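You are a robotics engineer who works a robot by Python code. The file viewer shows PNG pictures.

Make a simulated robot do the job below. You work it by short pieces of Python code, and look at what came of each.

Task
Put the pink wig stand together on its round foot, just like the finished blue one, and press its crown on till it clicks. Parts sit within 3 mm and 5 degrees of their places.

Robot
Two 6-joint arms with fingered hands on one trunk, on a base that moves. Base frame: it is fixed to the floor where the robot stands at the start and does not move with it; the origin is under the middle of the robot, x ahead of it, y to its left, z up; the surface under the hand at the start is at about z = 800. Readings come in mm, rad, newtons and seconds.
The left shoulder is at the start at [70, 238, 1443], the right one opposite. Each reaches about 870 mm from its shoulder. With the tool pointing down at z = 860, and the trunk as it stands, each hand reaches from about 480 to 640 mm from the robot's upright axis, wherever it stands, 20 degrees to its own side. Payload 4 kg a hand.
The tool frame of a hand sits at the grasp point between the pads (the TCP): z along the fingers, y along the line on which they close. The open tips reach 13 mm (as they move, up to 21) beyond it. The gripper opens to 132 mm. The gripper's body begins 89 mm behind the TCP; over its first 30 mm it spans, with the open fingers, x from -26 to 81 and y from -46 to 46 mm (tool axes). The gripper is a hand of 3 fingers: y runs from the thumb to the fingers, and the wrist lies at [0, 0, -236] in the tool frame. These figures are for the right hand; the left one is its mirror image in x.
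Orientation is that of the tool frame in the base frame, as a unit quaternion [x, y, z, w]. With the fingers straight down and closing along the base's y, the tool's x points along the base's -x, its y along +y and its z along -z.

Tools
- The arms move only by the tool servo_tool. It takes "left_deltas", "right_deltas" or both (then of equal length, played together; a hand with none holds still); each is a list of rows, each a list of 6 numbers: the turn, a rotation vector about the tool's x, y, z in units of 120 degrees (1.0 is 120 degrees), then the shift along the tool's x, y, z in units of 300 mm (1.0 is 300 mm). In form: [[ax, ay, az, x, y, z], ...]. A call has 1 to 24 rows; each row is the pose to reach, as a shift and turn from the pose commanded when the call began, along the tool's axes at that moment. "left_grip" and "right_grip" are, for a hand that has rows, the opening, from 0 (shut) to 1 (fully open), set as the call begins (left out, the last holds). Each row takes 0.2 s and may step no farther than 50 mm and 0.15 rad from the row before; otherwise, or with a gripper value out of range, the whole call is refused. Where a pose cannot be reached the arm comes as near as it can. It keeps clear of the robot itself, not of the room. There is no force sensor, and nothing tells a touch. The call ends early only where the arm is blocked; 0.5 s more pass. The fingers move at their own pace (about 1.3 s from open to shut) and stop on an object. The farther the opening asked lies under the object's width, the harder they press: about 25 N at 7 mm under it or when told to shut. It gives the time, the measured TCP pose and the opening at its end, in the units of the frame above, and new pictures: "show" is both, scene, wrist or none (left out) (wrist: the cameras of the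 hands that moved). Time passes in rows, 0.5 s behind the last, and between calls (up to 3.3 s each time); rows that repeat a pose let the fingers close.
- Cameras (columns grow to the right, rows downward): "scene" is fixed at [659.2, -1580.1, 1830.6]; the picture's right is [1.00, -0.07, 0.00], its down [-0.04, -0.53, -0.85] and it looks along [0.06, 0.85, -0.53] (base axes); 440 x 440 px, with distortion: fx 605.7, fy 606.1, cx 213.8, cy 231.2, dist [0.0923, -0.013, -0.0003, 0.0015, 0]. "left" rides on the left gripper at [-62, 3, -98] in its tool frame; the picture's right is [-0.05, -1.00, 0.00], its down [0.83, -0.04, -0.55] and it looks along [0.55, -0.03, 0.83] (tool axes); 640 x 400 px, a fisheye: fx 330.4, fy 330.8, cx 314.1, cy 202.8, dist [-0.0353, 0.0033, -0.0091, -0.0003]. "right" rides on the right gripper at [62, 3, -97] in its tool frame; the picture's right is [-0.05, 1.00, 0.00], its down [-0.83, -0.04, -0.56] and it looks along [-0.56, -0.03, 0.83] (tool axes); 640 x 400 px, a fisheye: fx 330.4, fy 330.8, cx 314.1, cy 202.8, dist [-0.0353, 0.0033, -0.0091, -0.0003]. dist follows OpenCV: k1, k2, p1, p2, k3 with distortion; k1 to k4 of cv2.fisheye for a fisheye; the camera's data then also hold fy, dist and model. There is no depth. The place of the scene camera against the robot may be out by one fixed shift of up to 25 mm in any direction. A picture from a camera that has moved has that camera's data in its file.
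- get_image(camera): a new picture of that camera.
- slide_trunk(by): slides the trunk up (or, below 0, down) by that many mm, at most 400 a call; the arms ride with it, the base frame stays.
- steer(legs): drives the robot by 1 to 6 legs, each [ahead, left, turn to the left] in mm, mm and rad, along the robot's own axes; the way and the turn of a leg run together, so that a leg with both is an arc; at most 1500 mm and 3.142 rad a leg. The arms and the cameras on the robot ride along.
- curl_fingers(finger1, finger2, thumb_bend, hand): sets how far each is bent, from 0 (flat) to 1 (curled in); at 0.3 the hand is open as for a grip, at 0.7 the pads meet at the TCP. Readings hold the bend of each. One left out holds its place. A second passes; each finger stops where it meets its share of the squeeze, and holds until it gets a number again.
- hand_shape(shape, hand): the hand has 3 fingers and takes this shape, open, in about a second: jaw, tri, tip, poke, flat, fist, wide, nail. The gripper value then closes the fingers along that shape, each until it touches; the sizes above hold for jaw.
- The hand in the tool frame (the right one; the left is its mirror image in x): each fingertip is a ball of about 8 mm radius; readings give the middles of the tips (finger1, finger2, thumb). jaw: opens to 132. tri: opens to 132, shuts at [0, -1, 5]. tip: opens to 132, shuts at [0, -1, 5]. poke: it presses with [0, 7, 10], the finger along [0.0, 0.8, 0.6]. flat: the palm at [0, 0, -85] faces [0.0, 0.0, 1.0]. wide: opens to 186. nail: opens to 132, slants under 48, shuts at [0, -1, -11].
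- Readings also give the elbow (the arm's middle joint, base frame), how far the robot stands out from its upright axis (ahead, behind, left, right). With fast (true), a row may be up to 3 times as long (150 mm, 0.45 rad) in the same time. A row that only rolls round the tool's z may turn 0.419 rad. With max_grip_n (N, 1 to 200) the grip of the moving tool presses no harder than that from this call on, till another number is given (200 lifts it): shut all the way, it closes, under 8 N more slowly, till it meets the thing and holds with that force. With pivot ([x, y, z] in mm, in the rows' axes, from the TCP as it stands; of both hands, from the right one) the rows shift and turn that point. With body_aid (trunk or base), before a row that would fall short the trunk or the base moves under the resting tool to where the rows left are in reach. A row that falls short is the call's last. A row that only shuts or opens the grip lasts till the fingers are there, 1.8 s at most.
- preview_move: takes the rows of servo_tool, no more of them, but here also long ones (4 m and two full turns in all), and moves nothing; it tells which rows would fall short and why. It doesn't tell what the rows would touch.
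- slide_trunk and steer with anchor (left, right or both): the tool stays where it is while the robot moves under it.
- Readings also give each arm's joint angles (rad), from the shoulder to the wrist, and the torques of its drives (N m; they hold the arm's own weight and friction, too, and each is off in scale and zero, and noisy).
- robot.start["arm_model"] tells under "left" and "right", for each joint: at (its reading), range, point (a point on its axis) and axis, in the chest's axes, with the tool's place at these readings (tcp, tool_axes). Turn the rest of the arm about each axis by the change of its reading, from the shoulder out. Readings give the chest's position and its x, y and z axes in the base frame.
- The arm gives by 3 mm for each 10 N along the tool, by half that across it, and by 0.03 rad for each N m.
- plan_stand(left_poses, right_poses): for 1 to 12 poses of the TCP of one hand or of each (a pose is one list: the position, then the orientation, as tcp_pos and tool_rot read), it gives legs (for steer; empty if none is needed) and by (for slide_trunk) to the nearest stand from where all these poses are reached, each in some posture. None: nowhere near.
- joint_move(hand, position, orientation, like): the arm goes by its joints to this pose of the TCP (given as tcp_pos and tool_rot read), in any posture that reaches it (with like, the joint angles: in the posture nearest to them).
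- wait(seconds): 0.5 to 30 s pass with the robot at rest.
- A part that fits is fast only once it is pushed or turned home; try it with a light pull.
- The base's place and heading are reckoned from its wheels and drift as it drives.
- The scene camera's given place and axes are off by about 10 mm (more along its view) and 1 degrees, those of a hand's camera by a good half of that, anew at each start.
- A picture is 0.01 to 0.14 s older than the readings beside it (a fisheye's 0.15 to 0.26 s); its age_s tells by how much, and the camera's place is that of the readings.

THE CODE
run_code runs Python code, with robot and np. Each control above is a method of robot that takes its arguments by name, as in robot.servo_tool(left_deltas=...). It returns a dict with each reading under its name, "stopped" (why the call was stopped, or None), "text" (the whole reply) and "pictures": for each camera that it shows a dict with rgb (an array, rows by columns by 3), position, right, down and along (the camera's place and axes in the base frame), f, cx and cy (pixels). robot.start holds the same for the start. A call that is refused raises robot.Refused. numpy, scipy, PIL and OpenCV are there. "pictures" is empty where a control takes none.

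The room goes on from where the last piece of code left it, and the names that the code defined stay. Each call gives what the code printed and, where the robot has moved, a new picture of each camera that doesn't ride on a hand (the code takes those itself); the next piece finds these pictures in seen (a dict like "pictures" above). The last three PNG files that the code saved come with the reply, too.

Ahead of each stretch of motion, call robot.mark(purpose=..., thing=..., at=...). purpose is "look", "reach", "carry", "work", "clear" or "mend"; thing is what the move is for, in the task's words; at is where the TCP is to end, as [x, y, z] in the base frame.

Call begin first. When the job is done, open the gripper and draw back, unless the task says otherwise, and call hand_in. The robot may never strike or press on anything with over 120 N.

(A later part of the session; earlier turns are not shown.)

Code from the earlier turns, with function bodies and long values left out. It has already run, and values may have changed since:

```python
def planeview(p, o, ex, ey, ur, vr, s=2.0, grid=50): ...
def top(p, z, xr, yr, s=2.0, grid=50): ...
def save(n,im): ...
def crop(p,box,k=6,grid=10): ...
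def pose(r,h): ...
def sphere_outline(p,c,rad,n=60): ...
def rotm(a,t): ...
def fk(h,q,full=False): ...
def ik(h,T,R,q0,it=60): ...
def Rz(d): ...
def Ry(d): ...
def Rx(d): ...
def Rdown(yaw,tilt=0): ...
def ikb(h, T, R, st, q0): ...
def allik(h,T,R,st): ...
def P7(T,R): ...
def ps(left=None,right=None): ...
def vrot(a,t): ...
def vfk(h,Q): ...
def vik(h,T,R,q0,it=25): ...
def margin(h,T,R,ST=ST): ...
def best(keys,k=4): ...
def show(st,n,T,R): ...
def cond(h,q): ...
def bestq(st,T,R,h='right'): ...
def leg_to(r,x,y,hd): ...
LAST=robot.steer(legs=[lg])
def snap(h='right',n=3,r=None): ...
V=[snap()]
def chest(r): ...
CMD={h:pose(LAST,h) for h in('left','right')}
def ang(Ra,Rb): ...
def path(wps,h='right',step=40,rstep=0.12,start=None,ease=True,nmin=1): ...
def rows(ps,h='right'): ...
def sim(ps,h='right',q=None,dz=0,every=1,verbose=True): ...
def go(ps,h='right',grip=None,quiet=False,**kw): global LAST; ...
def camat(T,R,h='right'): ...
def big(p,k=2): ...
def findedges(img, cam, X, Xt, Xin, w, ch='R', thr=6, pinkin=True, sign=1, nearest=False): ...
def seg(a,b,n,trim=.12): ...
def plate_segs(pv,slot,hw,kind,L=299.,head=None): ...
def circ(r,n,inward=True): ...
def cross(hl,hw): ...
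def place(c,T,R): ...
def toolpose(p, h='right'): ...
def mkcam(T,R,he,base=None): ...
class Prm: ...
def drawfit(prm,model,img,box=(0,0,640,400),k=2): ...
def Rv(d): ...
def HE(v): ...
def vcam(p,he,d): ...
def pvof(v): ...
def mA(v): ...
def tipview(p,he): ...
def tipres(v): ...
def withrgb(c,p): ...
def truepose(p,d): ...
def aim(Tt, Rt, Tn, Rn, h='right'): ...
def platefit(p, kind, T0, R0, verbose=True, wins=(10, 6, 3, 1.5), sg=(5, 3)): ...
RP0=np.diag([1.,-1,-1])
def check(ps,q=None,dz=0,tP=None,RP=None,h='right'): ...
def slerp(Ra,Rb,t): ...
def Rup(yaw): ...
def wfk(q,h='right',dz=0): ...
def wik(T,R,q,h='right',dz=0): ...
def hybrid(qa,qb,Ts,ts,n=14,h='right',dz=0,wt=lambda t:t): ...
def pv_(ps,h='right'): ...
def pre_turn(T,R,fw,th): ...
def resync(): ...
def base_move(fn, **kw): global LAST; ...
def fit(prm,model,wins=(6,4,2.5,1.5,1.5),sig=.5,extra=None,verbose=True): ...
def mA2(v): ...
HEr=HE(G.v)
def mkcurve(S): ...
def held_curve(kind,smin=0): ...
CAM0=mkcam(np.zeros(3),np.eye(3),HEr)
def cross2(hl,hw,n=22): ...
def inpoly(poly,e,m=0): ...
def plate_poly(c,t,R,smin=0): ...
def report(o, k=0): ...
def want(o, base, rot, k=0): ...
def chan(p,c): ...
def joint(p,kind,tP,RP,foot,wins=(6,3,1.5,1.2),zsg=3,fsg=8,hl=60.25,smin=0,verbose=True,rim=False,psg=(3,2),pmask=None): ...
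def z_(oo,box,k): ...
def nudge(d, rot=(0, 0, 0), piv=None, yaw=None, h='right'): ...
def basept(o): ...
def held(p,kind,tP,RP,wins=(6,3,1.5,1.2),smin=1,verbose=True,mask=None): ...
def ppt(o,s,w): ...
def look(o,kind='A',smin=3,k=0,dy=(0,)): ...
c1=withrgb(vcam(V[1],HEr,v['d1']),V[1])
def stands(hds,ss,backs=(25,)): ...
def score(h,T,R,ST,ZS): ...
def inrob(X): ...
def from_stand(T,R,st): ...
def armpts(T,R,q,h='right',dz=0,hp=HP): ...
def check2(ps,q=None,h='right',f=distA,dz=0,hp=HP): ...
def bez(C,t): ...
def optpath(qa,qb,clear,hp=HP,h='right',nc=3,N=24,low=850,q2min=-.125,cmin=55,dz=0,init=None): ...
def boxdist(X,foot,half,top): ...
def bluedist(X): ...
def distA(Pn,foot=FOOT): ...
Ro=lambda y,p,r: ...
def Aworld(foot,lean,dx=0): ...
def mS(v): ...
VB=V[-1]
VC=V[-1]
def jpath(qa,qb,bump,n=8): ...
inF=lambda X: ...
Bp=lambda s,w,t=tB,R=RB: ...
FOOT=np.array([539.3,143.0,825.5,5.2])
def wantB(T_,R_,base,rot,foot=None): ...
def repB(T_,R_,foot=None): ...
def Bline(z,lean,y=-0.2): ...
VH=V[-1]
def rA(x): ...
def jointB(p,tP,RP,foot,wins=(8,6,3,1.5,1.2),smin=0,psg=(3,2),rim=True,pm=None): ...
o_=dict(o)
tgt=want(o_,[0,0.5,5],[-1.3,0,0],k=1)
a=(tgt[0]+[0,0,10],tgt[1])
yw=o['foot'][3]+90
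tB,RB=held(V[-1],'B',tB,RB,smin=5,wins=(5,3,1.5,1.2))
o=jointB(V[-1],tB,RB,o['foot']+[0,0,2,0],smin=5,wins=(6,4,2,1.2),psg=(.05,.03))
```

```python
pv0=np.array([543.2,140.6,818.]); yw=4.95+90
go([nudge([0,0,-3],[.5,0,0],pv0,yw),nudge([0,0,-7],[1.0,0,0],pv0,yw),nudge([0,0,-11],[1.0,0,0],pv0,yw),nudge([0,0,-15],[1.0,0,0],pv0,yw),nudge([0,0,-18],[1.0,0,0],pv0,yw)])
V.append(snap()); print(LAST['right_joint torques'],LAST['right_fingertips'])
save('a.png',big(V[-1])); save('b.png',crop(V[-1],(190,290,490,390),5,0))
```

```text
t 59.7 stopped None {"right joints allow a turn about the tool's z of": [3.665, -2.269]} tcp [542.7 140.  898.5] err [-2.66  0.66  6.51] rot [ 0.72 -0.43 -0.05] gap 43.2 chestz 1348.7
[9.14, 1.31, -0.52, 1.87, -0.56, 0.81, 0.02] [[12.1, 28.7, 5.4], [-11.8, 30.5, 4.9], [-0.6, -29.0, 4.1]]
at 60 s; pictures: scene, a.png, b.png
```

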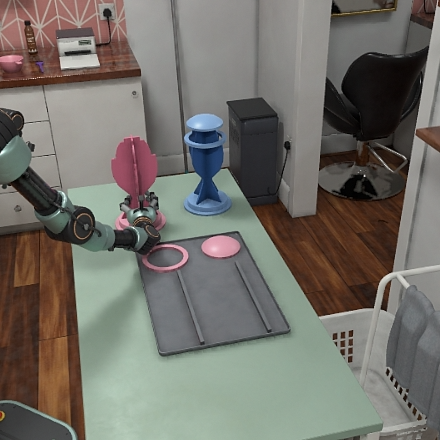

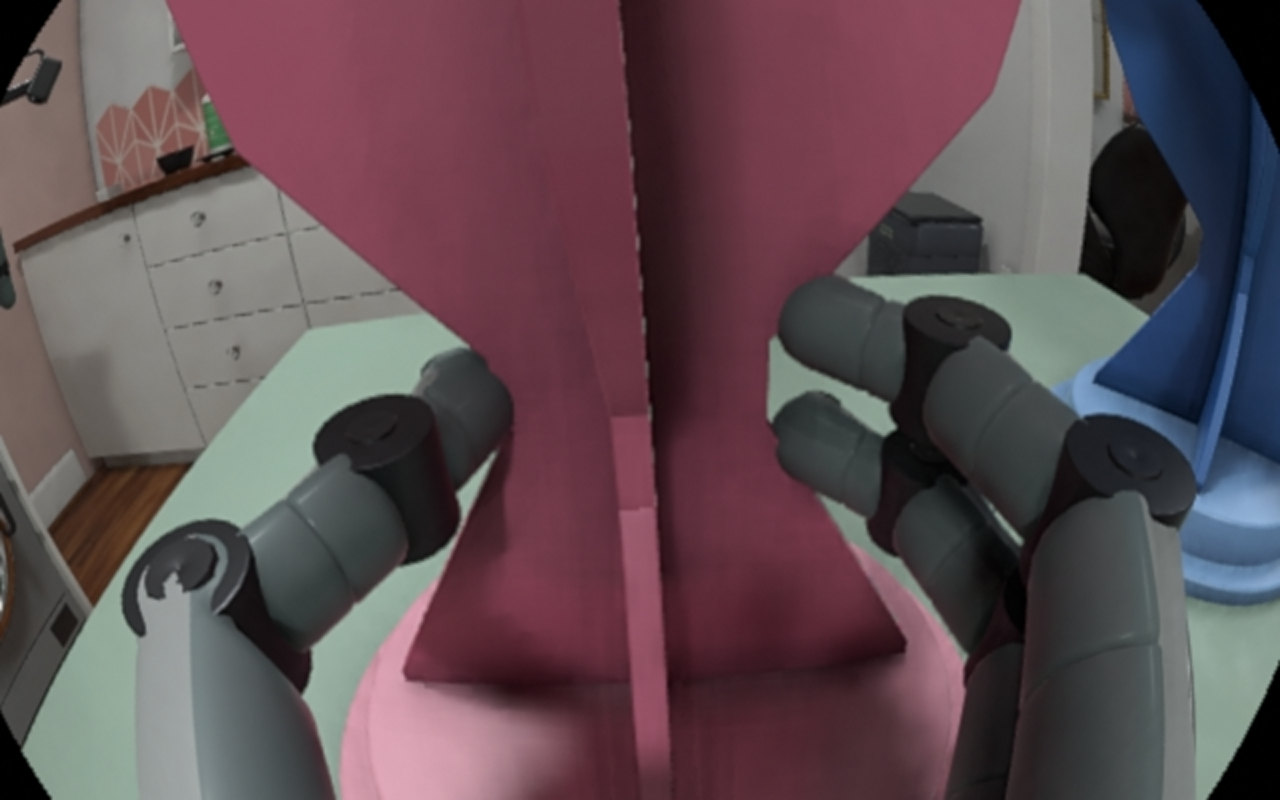

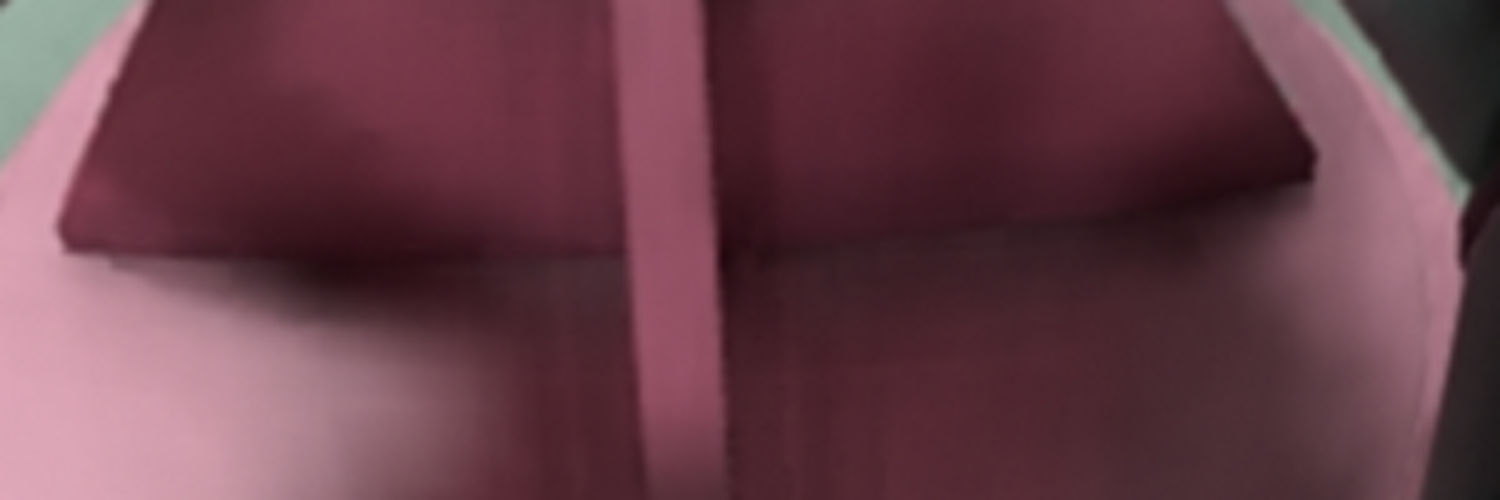

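```python
def gam(p,g): q=dict(p); q['rgb']=(255*(p['rgb']/255.)**g).astype(np.uint8); return q
save('a.png',np.rot90(crop(gam(VB,.6),(15,5,125,140),9,0),-1))
save('b.png',np.hstack([crop(gam(V[7],.6),(35,40,135,180),7,0),crop(gam(VH,.6),(540,40,640,180),7,0)]))
print(len(V),[ (i,p['read']['t']) for i,p in enumerate(V)])
cC=withrgb(mkcam(*toolpose(VC),HEr),VC)
save('c.png',np.vstack([top(c1,818,(520,880),(-200,10),3.5,25),top(cC,818,(520,880),(-200,10),3.5,25)]))
```

```text
30 [(0, 3.9), (1, 5.5), (2, 8.2), (3, 9.5), (4, 11.0), (5, 12.4), (6, 13.6), (7, 19.4), (8, 22.8), (9, 24.0), (10, 25.0), (11, 26.1), (12, 27.7), (13, 28.5), (14, 29.9), (15, 32.2), (16, 33.9), (17, 38.0), (18, 39.6), (19, 42.3), (20, 43.6), (21, 48.5), (22, 49.7), (23, 51.0), (24, 52.7), (25, 54.6), (26, 56.3), (27, 57.1), (28, 58.3), (29, 59.7)]
at 60 s; pictures: a.png, b.png, c.png
```

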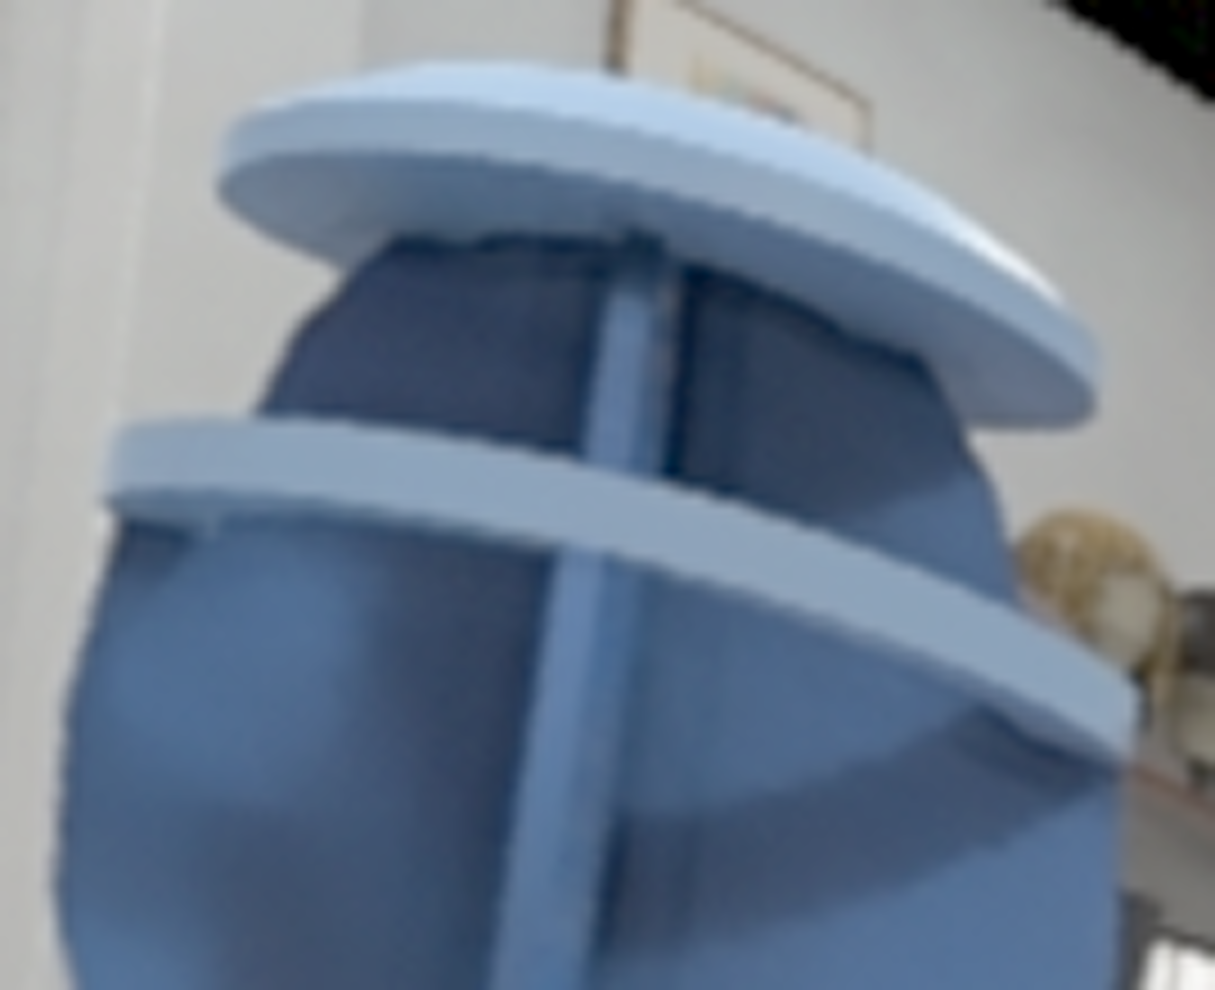

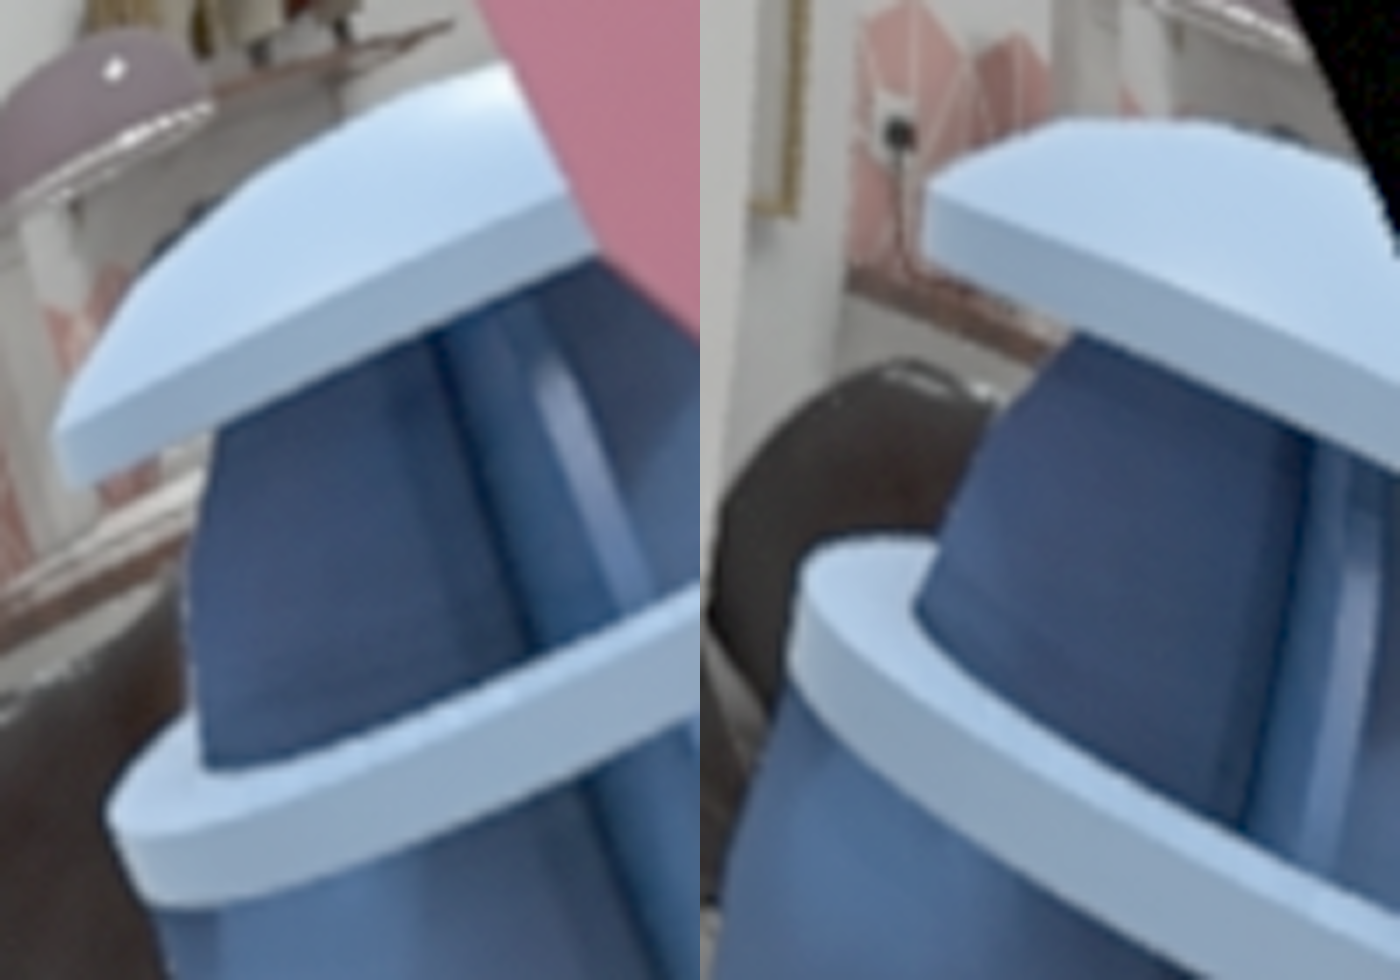

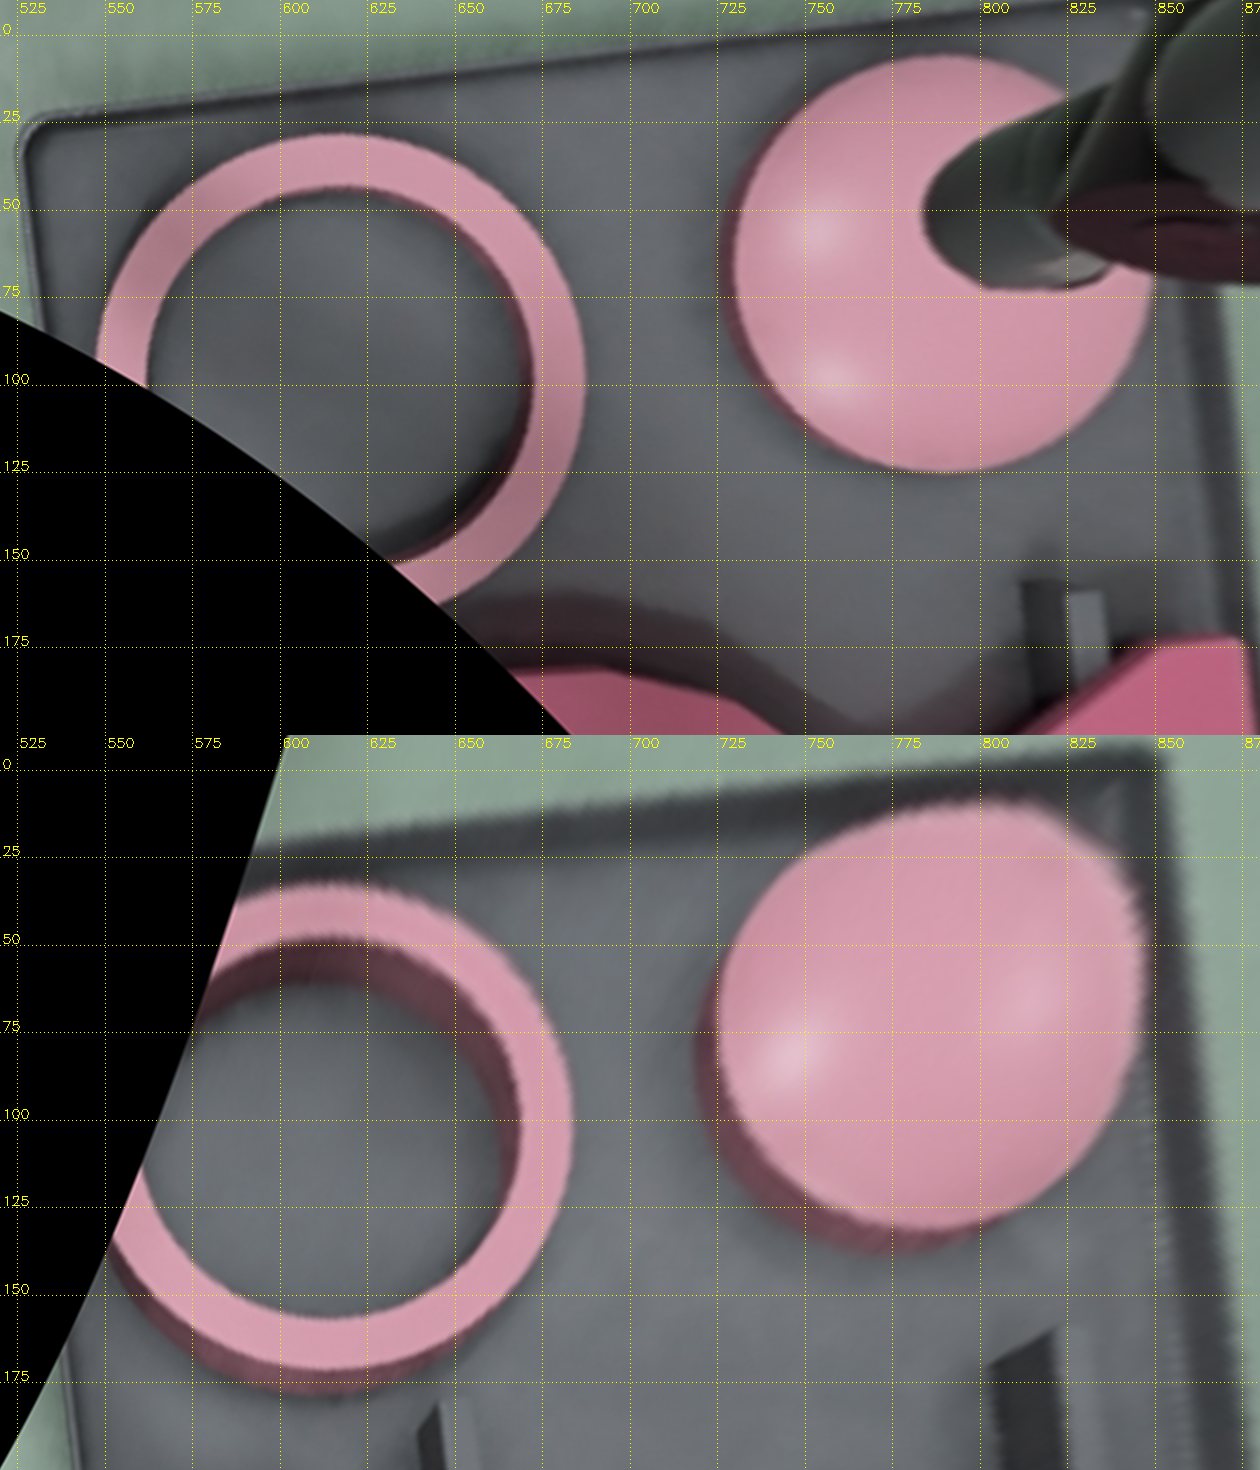

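```python
FOOT=np.array([543.2,140.6,825.5,4.95]); RING=np.array([615,-95,818.]); CROWN=np.array([786,-60,816.])
print(LAST['trunk travel left (down, up)'],LAST['chest position'],LAST['right_joint angles'])
sd=[.3,.5,0,1.2,.5,-1.4,.7]
for n,T,yaw,dz in(('ring',[615,-95,805],-38,0),('ringup',[615,-95,880],-38,0),('over',[543,141,1125],-40,145),('over',[543,141,1140],-40,145),('on',[543,141,1035],-40,145),('crown',[786,-60,813],-42,-150),('crown',[786,-60,813],-42,-120),('crown',[786,-60,850],-42,-150),('crown',[786,-60,850],-42,-120)):
    q,e=wik(T,Rdown(yaw),sd,dz=dz); print(n,T,dz,q,round(e,1),round(cond('right',q)))
T0,R0=CMD['right']; qn=np.array(LAST['right_joint angles'])
Ta=T0+R0@[8,0,-95]; qa,e=wik(Ta,R0,qn); print(Ta,qa,e)
TE,RE=np.array([610,-85,890.]),Rdown(-38); qb,e=wik(TE,RE,sd)
wp=hybrid(qa,qb,[Ta,[570,-20,910],TE],[0,.45,1],n=6); wp[-1]=(TE,RE)
PC=[(T0+R0@[4.5,0,0],R0)]*2+path([(T0+R0@[5,0,-20],R0),(Ta,R0)]+wp,step=35,rstep=.145,start=(T0+R0@[4.5,0,0],R0)); print(len(PC))
def distS(Pn): return min(distA(Pn,FOOT),distA(Pn,FOOT+[0,0,0,90]))
check2(PC,f=distS); print(pv_(PC))
```

```text
[-795.0, 145.0] [31.5, -307.7, 1348.7] [0.384, 0.136, 0.0, 0.658, 2.239, -0.963, -0.707]
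ring [615, -95, 805] 0 [ 0.31  0.28  0.    1.26  0.27 -1.58 -0.02] 0.0 143
ringup [615, -95, 880] 0 [ 0.32  0.33  0.    1.47  0.32 -1.8   0.03] 0.0 165
over [543, 141, 1125] 145 [ 0.96 -0.12  0.    0.78 -0.07 -1.74  0.19] 0.0 83
over [543, 141, 1140] 145 [ 0.97 -0.12  0.    0.81 -0.07 -1.78  0.18] 0.0 88
on [543, 141, 1035] 145 [ 1.03 -0.11  0.    0.35 -0.06 -1.39  0.2 ] 0.0 24
crown [786, -60, 813] -150 [ 1.06  0.41  0.    0.46  0.2  -1.56 -0.23] 0.0 38
crown [786, -60, 813] -120 [ 1.13  0.4   0.    0.24  0.17 -1.4  -0.26] 1.7 8
crown [786, -60, 850] -150 [ 1.05  0.43  0.    0.6   0.21 -1.69 -0.21] 0.0 57
crown [786, -60, 850] -120 [ 1.05  0.41  0.    0.5   0.2  -1.59 -0.23] 0.0 43
[552.37  44.29 894.42] [ 0.13  0.27  0.    0.96  2.31 -0.97 -0.6 ] 0.018533290600731
20
0 [545. 139. 896.] [ 0.41  0.14  0.61  2.23 -0.97 -0.71] e0.0 c59 dq0.05 clear 4 low 828
1 [545. 139. 896.] [ 0.41  0.14  0.61  2.23 -0.97 -0.71] e0.0 c59 dq0.00 clear 4 low 828
2 [547. 122. 896.] [ 0.35  0.16  0.7   2.24 -0.96 -0.67] e0.0 c72 dq0.09 clear 7 low 827
3 [549.  87. 895.] [ 0.24  0.21  0.84  2.27 -0.95 -0.63] e0.0 c91 dq0.14 clear 35 low 825
4 [552.  52. 894.] [ 0.14  0.26  0.94  2.31 -0.96 -0.61] e0.0 c104 dq0.10 clear 51 low 824
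5 [554.  33. 897.] [ 0.12  0.32  0.99  2.23 -1.01 -0.57] e0.0 c110 dq0.08 clear 60 low 839
6 [556.  26. 900.] [ 0.14  0.36  1.02  2.11 -1.05 -0.53] e0.0 c113 dq0.12 clear 56 low 860
7 [557.  20. 903.] [ 0.16  0.4   1.05  1.99 -1.1  -0.5 ] e0.0 c116 dq0.12 clear 53 low 865
8 [559.  12. 906.] [ 0.18  0.44  1.08  1.87 -1.16 -0.46] e0.0 c120 dq0.12 clear 51 low 864
9 [562.   3. 908.] [ 0.19  0.47  1.13  1.75 -1.21 -0.42] e0.0 c125 dq0.12 clear 51 low 865
10 [565.  -6. 909.] [ 0.21  0.5   1.19  1.62 -1.26 -0.38] e0.0 c130 dq0.13 clear 53 low 865
11 [568. -15. 910.] [ 0.22  0.52  1.25  1.49 -1.32 -0.34] e0.0 c137 dq0.13 clear 56 low 866
12 [571. -24. 910.] [ 0.23  0.52  1.32  1.35 -1.38 -0.3 ] e0.0 c143 dq0.14 clear 60 low 868
13 [576. -33. 909.] [ 0.24  0.52  1.39  1.2  -1.44 -0.25] e0.0 c150 dq0.15 clear 67 low 870
14 [581. -43. 908.] [ 0.24  0.51  1.46  1.05 -1.51 -0.2 ] e0.0 c157 dq0.16 clear 76 low 872
15 [586. -53. 906.] [ 0.25  0.48  1.52  0.88 -1.58 -0.14] e0.0 c164 dq0.17 clear 88 low 874
16 [593. -63. 902.] [ 0.26  0.44  1.56  0.7  -1.66 -0.09] e0.0 c169 dq0.18 clear 86 low 875
17 [600. -73. 898.] [ 0.29  0.39  1.55  0.53 -1.74 -0.03] e0.0 c171 dq0.17 clear 79 low 877
18 [607. -81. 893.] [ 0.32  0.34  1.51  0.38 -1.81  0.02] e0.0 c169 dq0.15 clear 73 low 877
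19 [610. -85. 890.] [ 0.34  0.31  1.48  0.3  -1.83  0.04] e0.0 c167 dq0.08 clear 71 low 877
every row is in reach
at 60 s; pictures: scene
```

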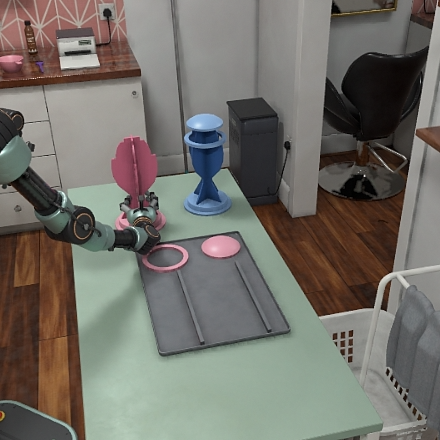

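```python
Ra=R0@Ry(-7); Ta=T0+R0@[18,0,-95]; qa,e=wik(Ta,Ra,qn); print(Ta,Ra[:,2],qa,e)
wp=hybrid(qa,qb,[Ta,[572,-25,912],TE],[0,.45,1],n=6); wp[-1]=(TE,RE)
st=(T0+R0@[5,0,0],R0)
PC=[st]*2+path([(T0+R0@[6,0,-20],R0@Ry(-1)),(Ta,Ra)]+wp,step=35,rstep=.145,start=st); print(len(PC))
check2(PC[:7],f=distS); t=pv_(PC); print(t)
if t.startswith('every') and Ra[2,2]<R0[2,2]:
    robot.mark(purpose='clear',thing='pink plate with the slot at its base',at=[float(x) for x in Ta])
    go(PC[:5],grip=0.62); V.append(snap()); VI=V[-1]; save('a.png',big(VI))
```

```text
[552.64  43.73 904.41] [-0.07  1.   -0.06] [ 0.05  0.31  0.    1.18  2.12 -0.82 -0.36] 0.000257963452935362
20
0 [545. 139. 897.] [ 0.41  0.14  0.61  2.23 -0.97 -0.7 ] e0.0 c60 dq0.05 clear 4 low 828
1 [545. 139. 897.] [ 0.41  0.14  0.61  2.23 -0.97 -0.7 ] e0.0 c60 dq0.00 clear 4 low 828
2 [547. 122. 897.] [ 0.34  0.16  0.73  2.21 -0.94 -0.64] e0.0 c77 dq0.12 clear 6 low 831
3 [549.  89. 899.] [ 0.2   0.21  0.94  2.18 -0.88 -0.52] e0.0 c104 dq0.21 clear 33 low 841
4 [551.  56. 903.] [ 0.09  0.28  1.12  2.15 -0.83 -0.41] e0.0 c126 dq0.17 clear 44 low 856
5 [554.  34. 906.] [ 0.04  0.35  1.22  2.05 -0.84 -0.32] e0.0 c137 dq0.10 clear 57 low 874
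6 [556.  26. 908.] [ 0.05  0.39  1.24  1.95 -0.9  -0.3 ] e0.0 c139 dq0.10 clear 55 low 874
every row is in reach
t 61.3 stopped None {"right joints allow a turn about the tool's z of": [3.316, -2.618]} tcp [548.4  55.5 906.1] err [-2.92 -0.87  3.57] rot [ 0.1  -0.02  0.35] gap 79.6 chestz 1349.1
at 61 s; pictures: scene, a.png
```

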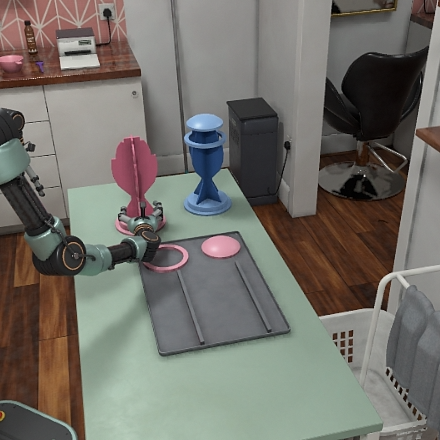

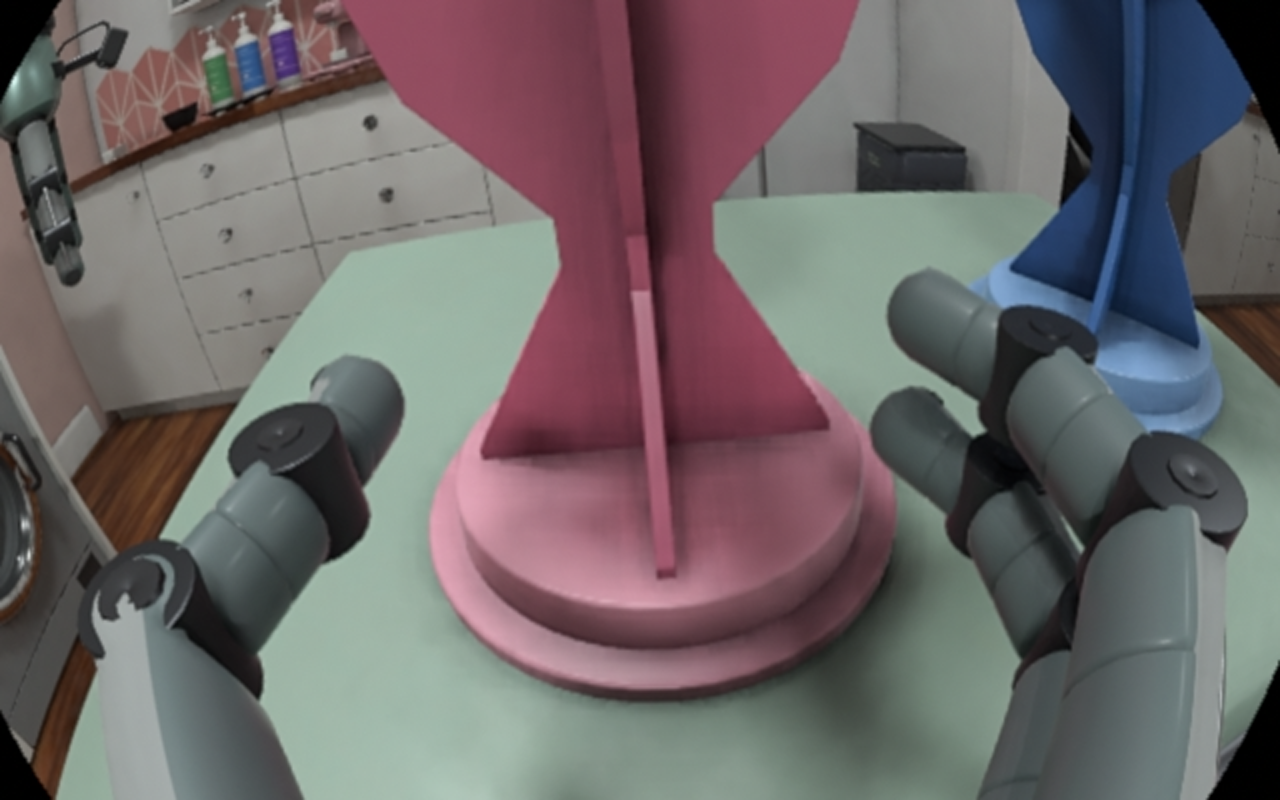

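```python
VI=snap()
robot.mark(purpose='reach',thing='pink ring',at=[615,-95,810])
go(PC[5:],grip=1.0)
LAST=robot.hand_shape(shape='wide',hand='right'); print(LAST['right_fingertips'],LAST['right_finger_gap'],LAST['right_bend'],LAST['right_tcp_pos'])
V.append(snap()); VJ=V[-1]; save('a.png',big(VJ))
def ringfit(p,c0_,wins=(14,8,4,2,1.5),sg=8,rs=(69.85,55.55),tilt=.25,frame=None,verbose=True):
    T,R=frame or toolpose(p); H=Prm(); H.add('c',c0_,sg); H.add('d',[0,0],tilt); c=mkcam(T,R,HEr)
    cv=[np.vstack(x) for x in zip(circ(rs[0],120),circ(rs[1],120,False))]
    m=lambda v:[(p,c,place(cv,v['c'],Rv([*v['d'],0])@(np.eye(3) if frame is None else RP0)),dict(b=.2))]
    fit(H,m,wins=wins,sig=.3,verbose=verbose); return H,m
H,m=ringfit(VJ,RING); save('b.png',drawfit(H,m,VJ))
```

```text
t 64.7 stopped None {"right joints allow a turn about the tool's z of": [2.967, -2.967]} tcp [609.  -84.9 892.1] err [-1.   0.1  2.1] rot [ 0.22 -0.07  0.19] gap 131.9 chestz 1349.2
[[11.6, 99.4, -11.4], [-11.8, 100.0, -10.8], [-0.1, -102.3, -15.4]] 183.7 [0.05, 0.04, 0.0] [608.7, -84.7, 891.9]
edges 240 rms 0.1340314324410463
  c [615.53 -93.19 818.37] +- [0.03 0.03 0.05]
  d [0.05 0.12] +- [0.07 0.07]
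at 66 s; pictures: scene, a.png, b.png
```

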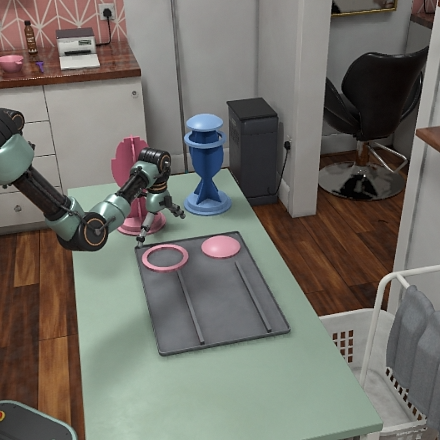

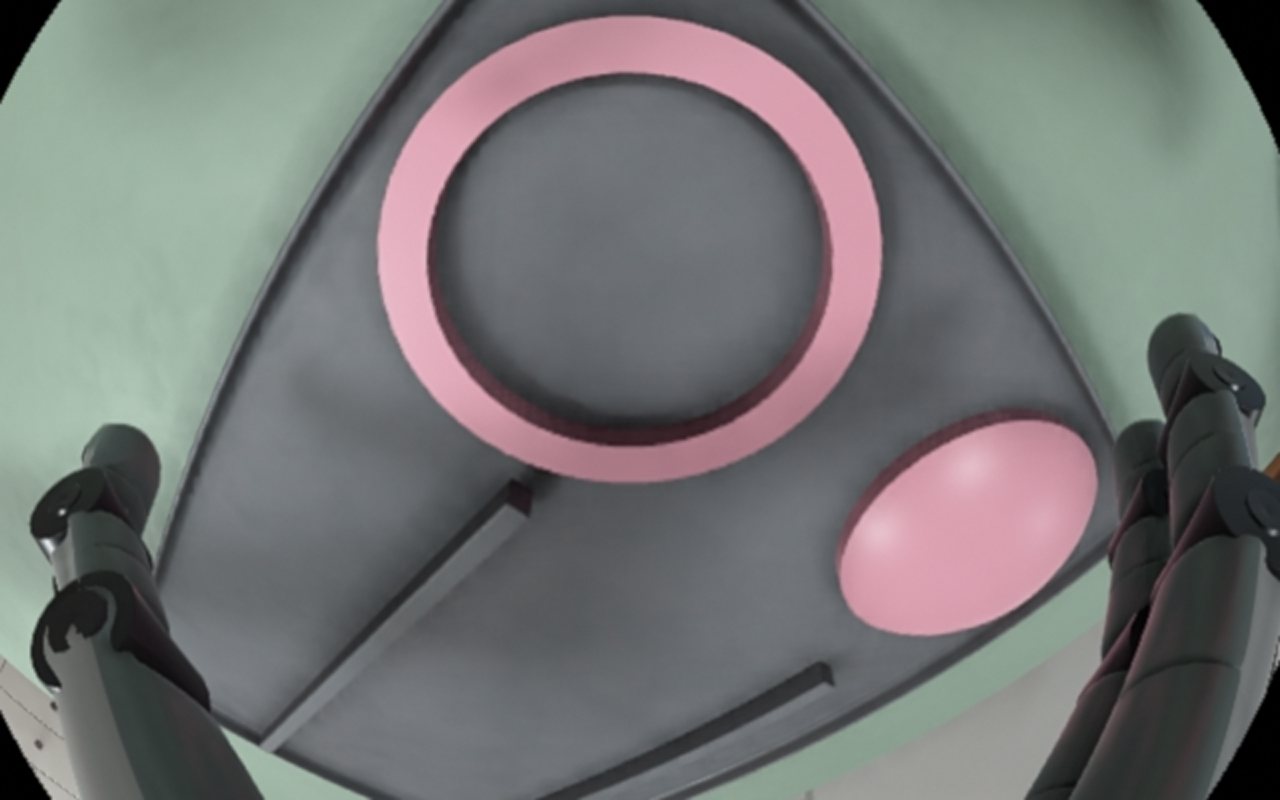

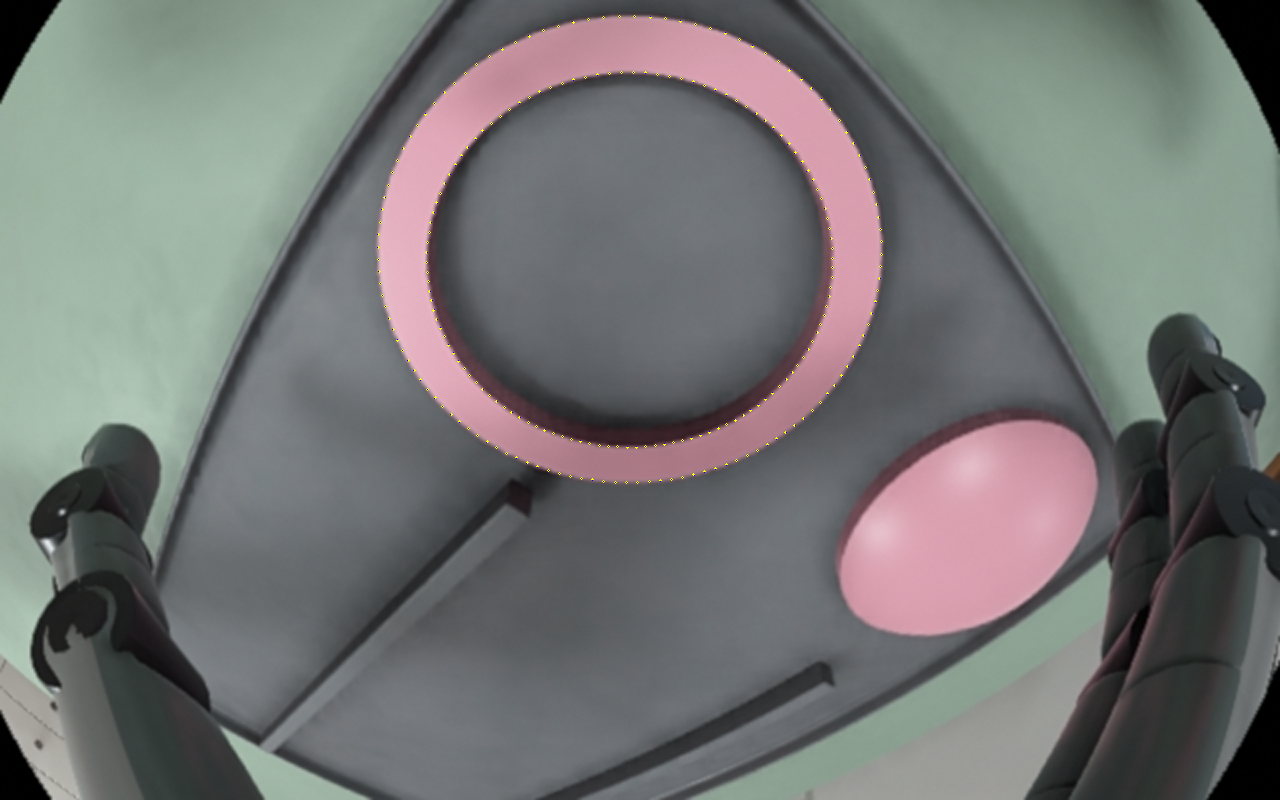

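```python
RING=H.v['c'].copy(); T_,R_=toolpose(VJ); cJ=withrgb(mkcam(T_,R_,HEr),VJ)
d=Rz(-38)[:,0]; save('b.png',planeview(cJ,RING+55.55*d,np.cross([0,0,1],d),[0,0,-1],(-10,10),(-5,20),25,5))
tgt=aim([RING[0],RING[1],838],Rdown(-38),T_,R_)
go(path([tgt],step=18),grip=0.83); print(LAST['right_fingertips'],LAST['right_bend'])
V.append(snap()); save('a.png',big(V[-1]))
```

```text
t 67.1 stopped None {"right joints allow a turn about the tool's z of": [2.967, -2.967]} tcp [615.  -91.6 836.5] err [-1.79  2.04  0.56] rot [ 0.11 -0.01  0.38] gap 149.0 chestz 1349.1
[[11.5, 81.7, 0.1], [-11.7, 83.0, -0.2], [-0.1, -82.3, -0.7]] [0.22, 0.22, 0.23]
at 67 s; pictures: scene, b.png, a.png
```

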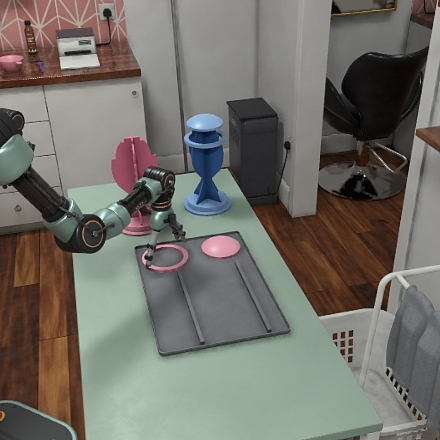

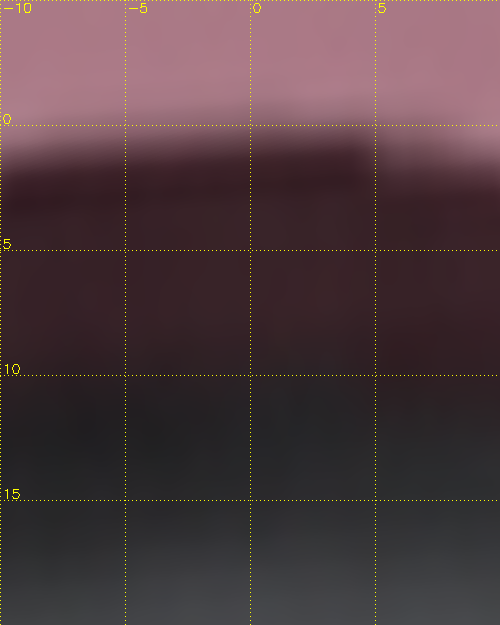

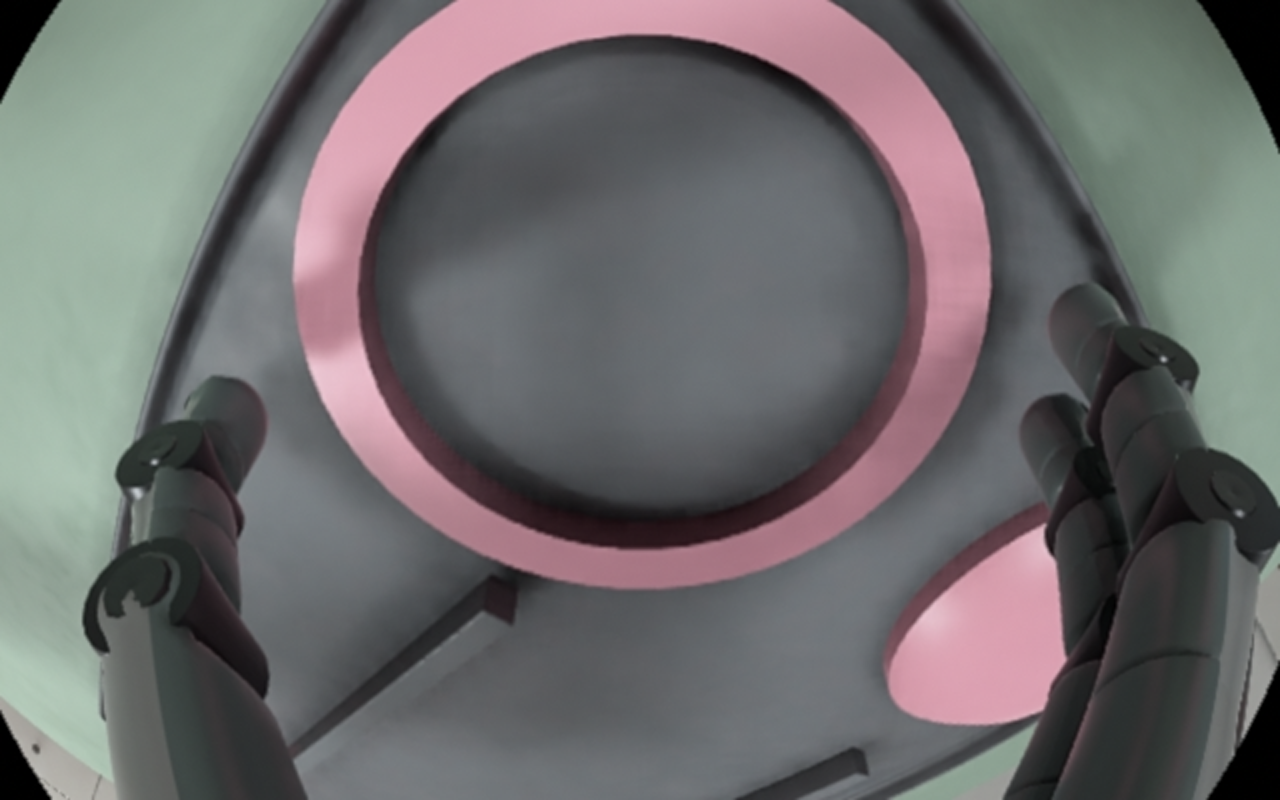

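```python
p=snap(); FR=(np.zeros(3),np.eye(3))
H,m=ringfit(p,[0,0,19],frame=FR,tilt=.4); cr_=H.v['c']; print(LAST['right_joint torques'])
T,R=CMD['right']; a=T+R@[cr_[0],cr_[1]+0.2,0]; dz=cr_[2]+9.5-8.2
print(dz)
go([(a+[0,0,-dz*.45],R),(a+[0,0,-dz*.8],R),(a+[0,0,-dz],R),(a+[0,0,-dz-.5],R)]); print(LAST['right_joint torques'],LAST['right_fingertips'],LAST['right_bend'])
V.append(snap()); H,m=ringfit(V[-1],[0,0,-1],frame=FR,tilt=.4); save('a.png',drawfit(H,m,V[-1]))
```

```text
edges 222 rms 0.13481836046529375
  c [-0.29  0.43 19.17] +- [0.02 0.03 0.03]
  d [-0.23  0.2 ] +- [0.04 0.04]
[12.88, 3.46, -0.62, 5.15, -0.14, 0.05, -0.01]
20.469568287512836
t 68.3 stopped None {"right joints allow a turn about the tool's z of": [2.967, -2.967]} tcp [614.3 -94.1 815.6] err [-3.11 -0.77  0.63] rot [ 0.11 -0.01  0.38] gap 153.7 chestz 1349.1
[13.69, 3.31, -0.35, 4.38, -0.17, 0.2, -0.05] [[12.0, 85.5, -1.2], [-12.6, 85.5, -1.2], [0.4, -86.6, -3.0]] [0.2, 0.2, 0.13]
edges 223 rms 0.13685443445735146
  c [-0.25 -0.17 -1.29] +- [0.02 0.02 0.02]
  d [-0.15  0.19] +- [0.03 0.03]
at 68 s; pictures: scene, a.png
```

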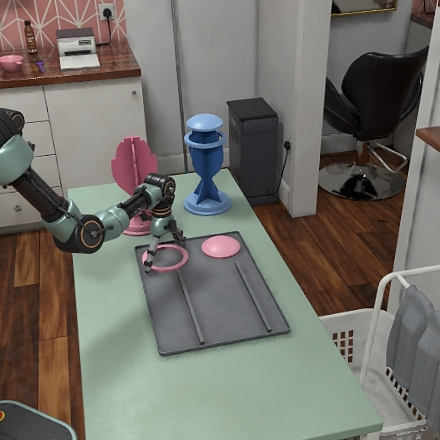

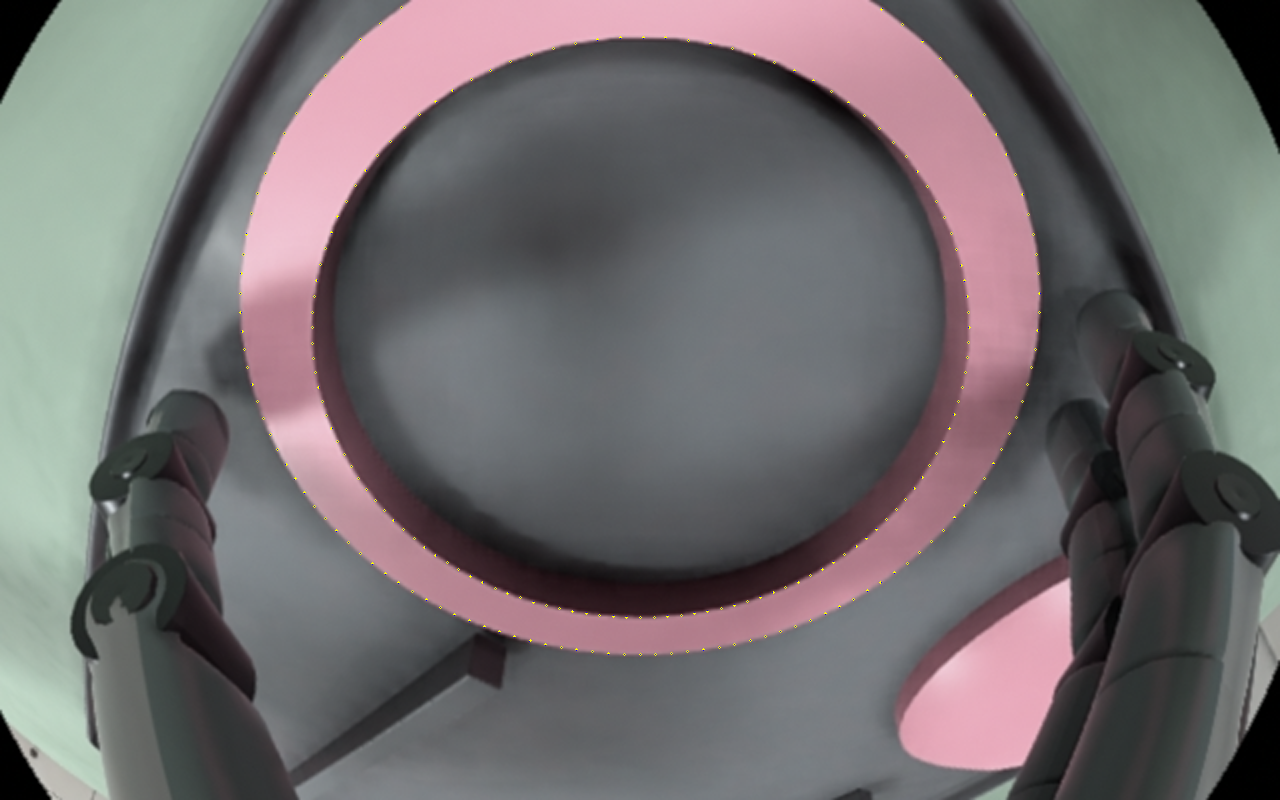

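```python
T,R=CMD['right']; go([(T+[0,0,1.0],R)]*7,grip=0.0); print(LAST['right_joint torques'],LAST['right_fingertips'],LAST['right_bend'])
V.append(snap()); H,m=ringfit(V[-1],[0,0,0],frame=FR,tilt=1.5); save('a.png',drawfit(H,m,V[-1]))
```

```text
t 70.7 stopped None {"right joints allow a turn about the tool's z of": [2.967, -2.967]} tcp [614.1 -92.6 819.1] err [-3.31  0.73  3.13] rot [-0.21  0.1   0.49] gap 128.2 chestz 1349.2
[12.16, 3.78, -0.44, 4.06, -0.16, 0.1, -0.02] [[11.6, 71.9, 5.1], [-11.8, 72.4, 4.5], [0.6, -76.0, 2.7]] [0.31, 0.31, 0.31]
edges 211 rms 0.14268118785829936
  c [-0.18 -0.96  0.55] +- [0.02 0.03 0.02]
  d [-0.67  0.11] +- [0.04 0.04]
at 71 s; pictures: scene, a.png
```

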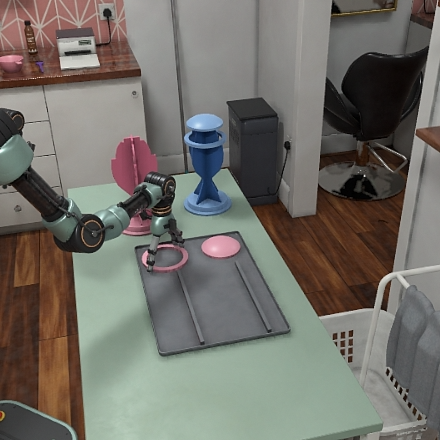

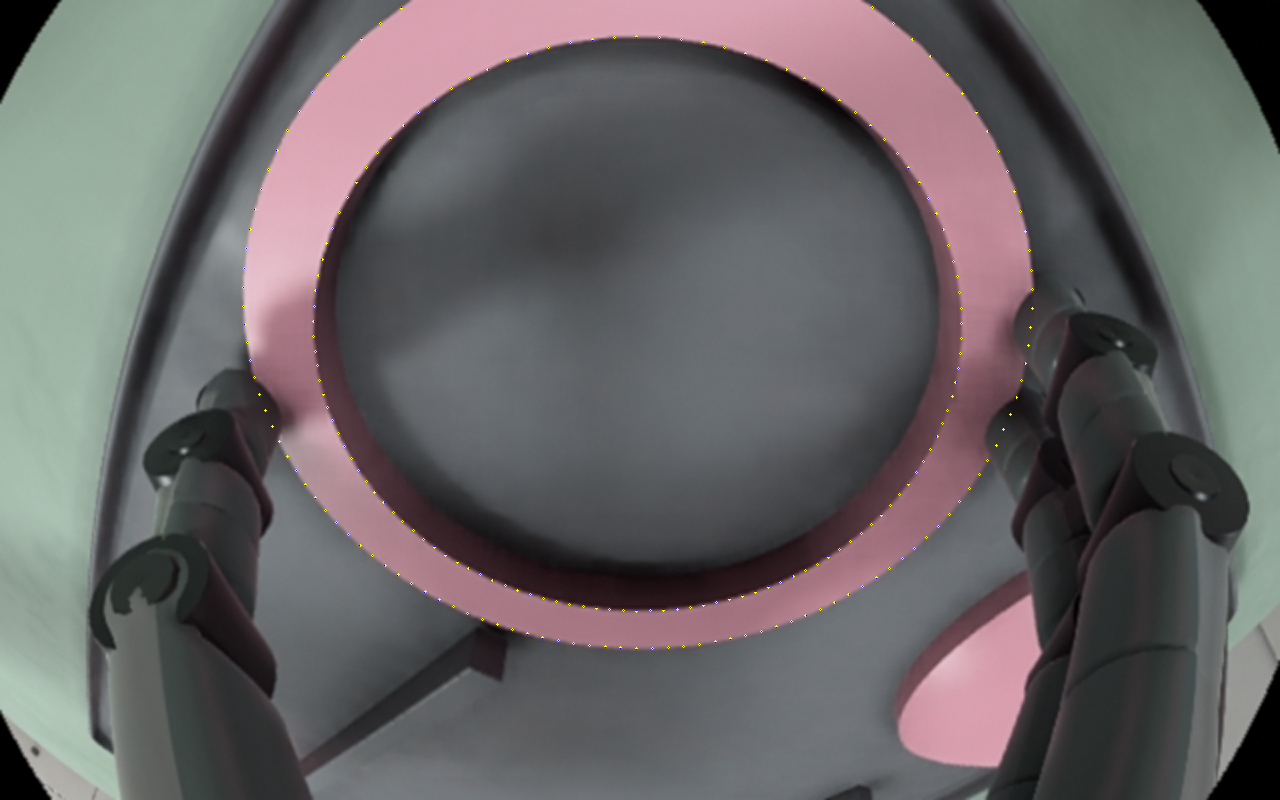

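```python
robot.mark(purpose='carry',thing='pink ring',at=[543,141,1045])
T,R=CMD['right']; go([(T+[0,0,z],R) for z in(4,10,17,24)]); print(LAST['right_fingertips'],LAST['right_bend'])
V.append(snap()); H,m=ringfit(V[-1],[0,0,3],frame=FR,tilt=3,wins=(25,14,8,4,2,1.5),sg=12); save('a.png',drawfit(H,m,V[-1]))
```

```text
t 72.1 stopped None {"right joints allow a turn about the tool's z of": [2.967, -2.967]} tcp [617.6 -93.3 841. ] err [0.19 0.03 1.03] rot [ 0.11 -0.01  0.38] gap 72.6 chestz 1349.1
[[11.9, 52.3, 6.1], [-11.8, 40.2, 4.8], [0.3, -42.2, 4.3]] [0.43, 0.5, 0.5]
edges 196 rms 0.13499617114532897
  c [ -6.47 -25.    22.97] +- [0.02 0.02 0.03]
  d [-0.12  0.21] +- [0.05 0.05]
at 74 s; pictures: scene, a.png
```

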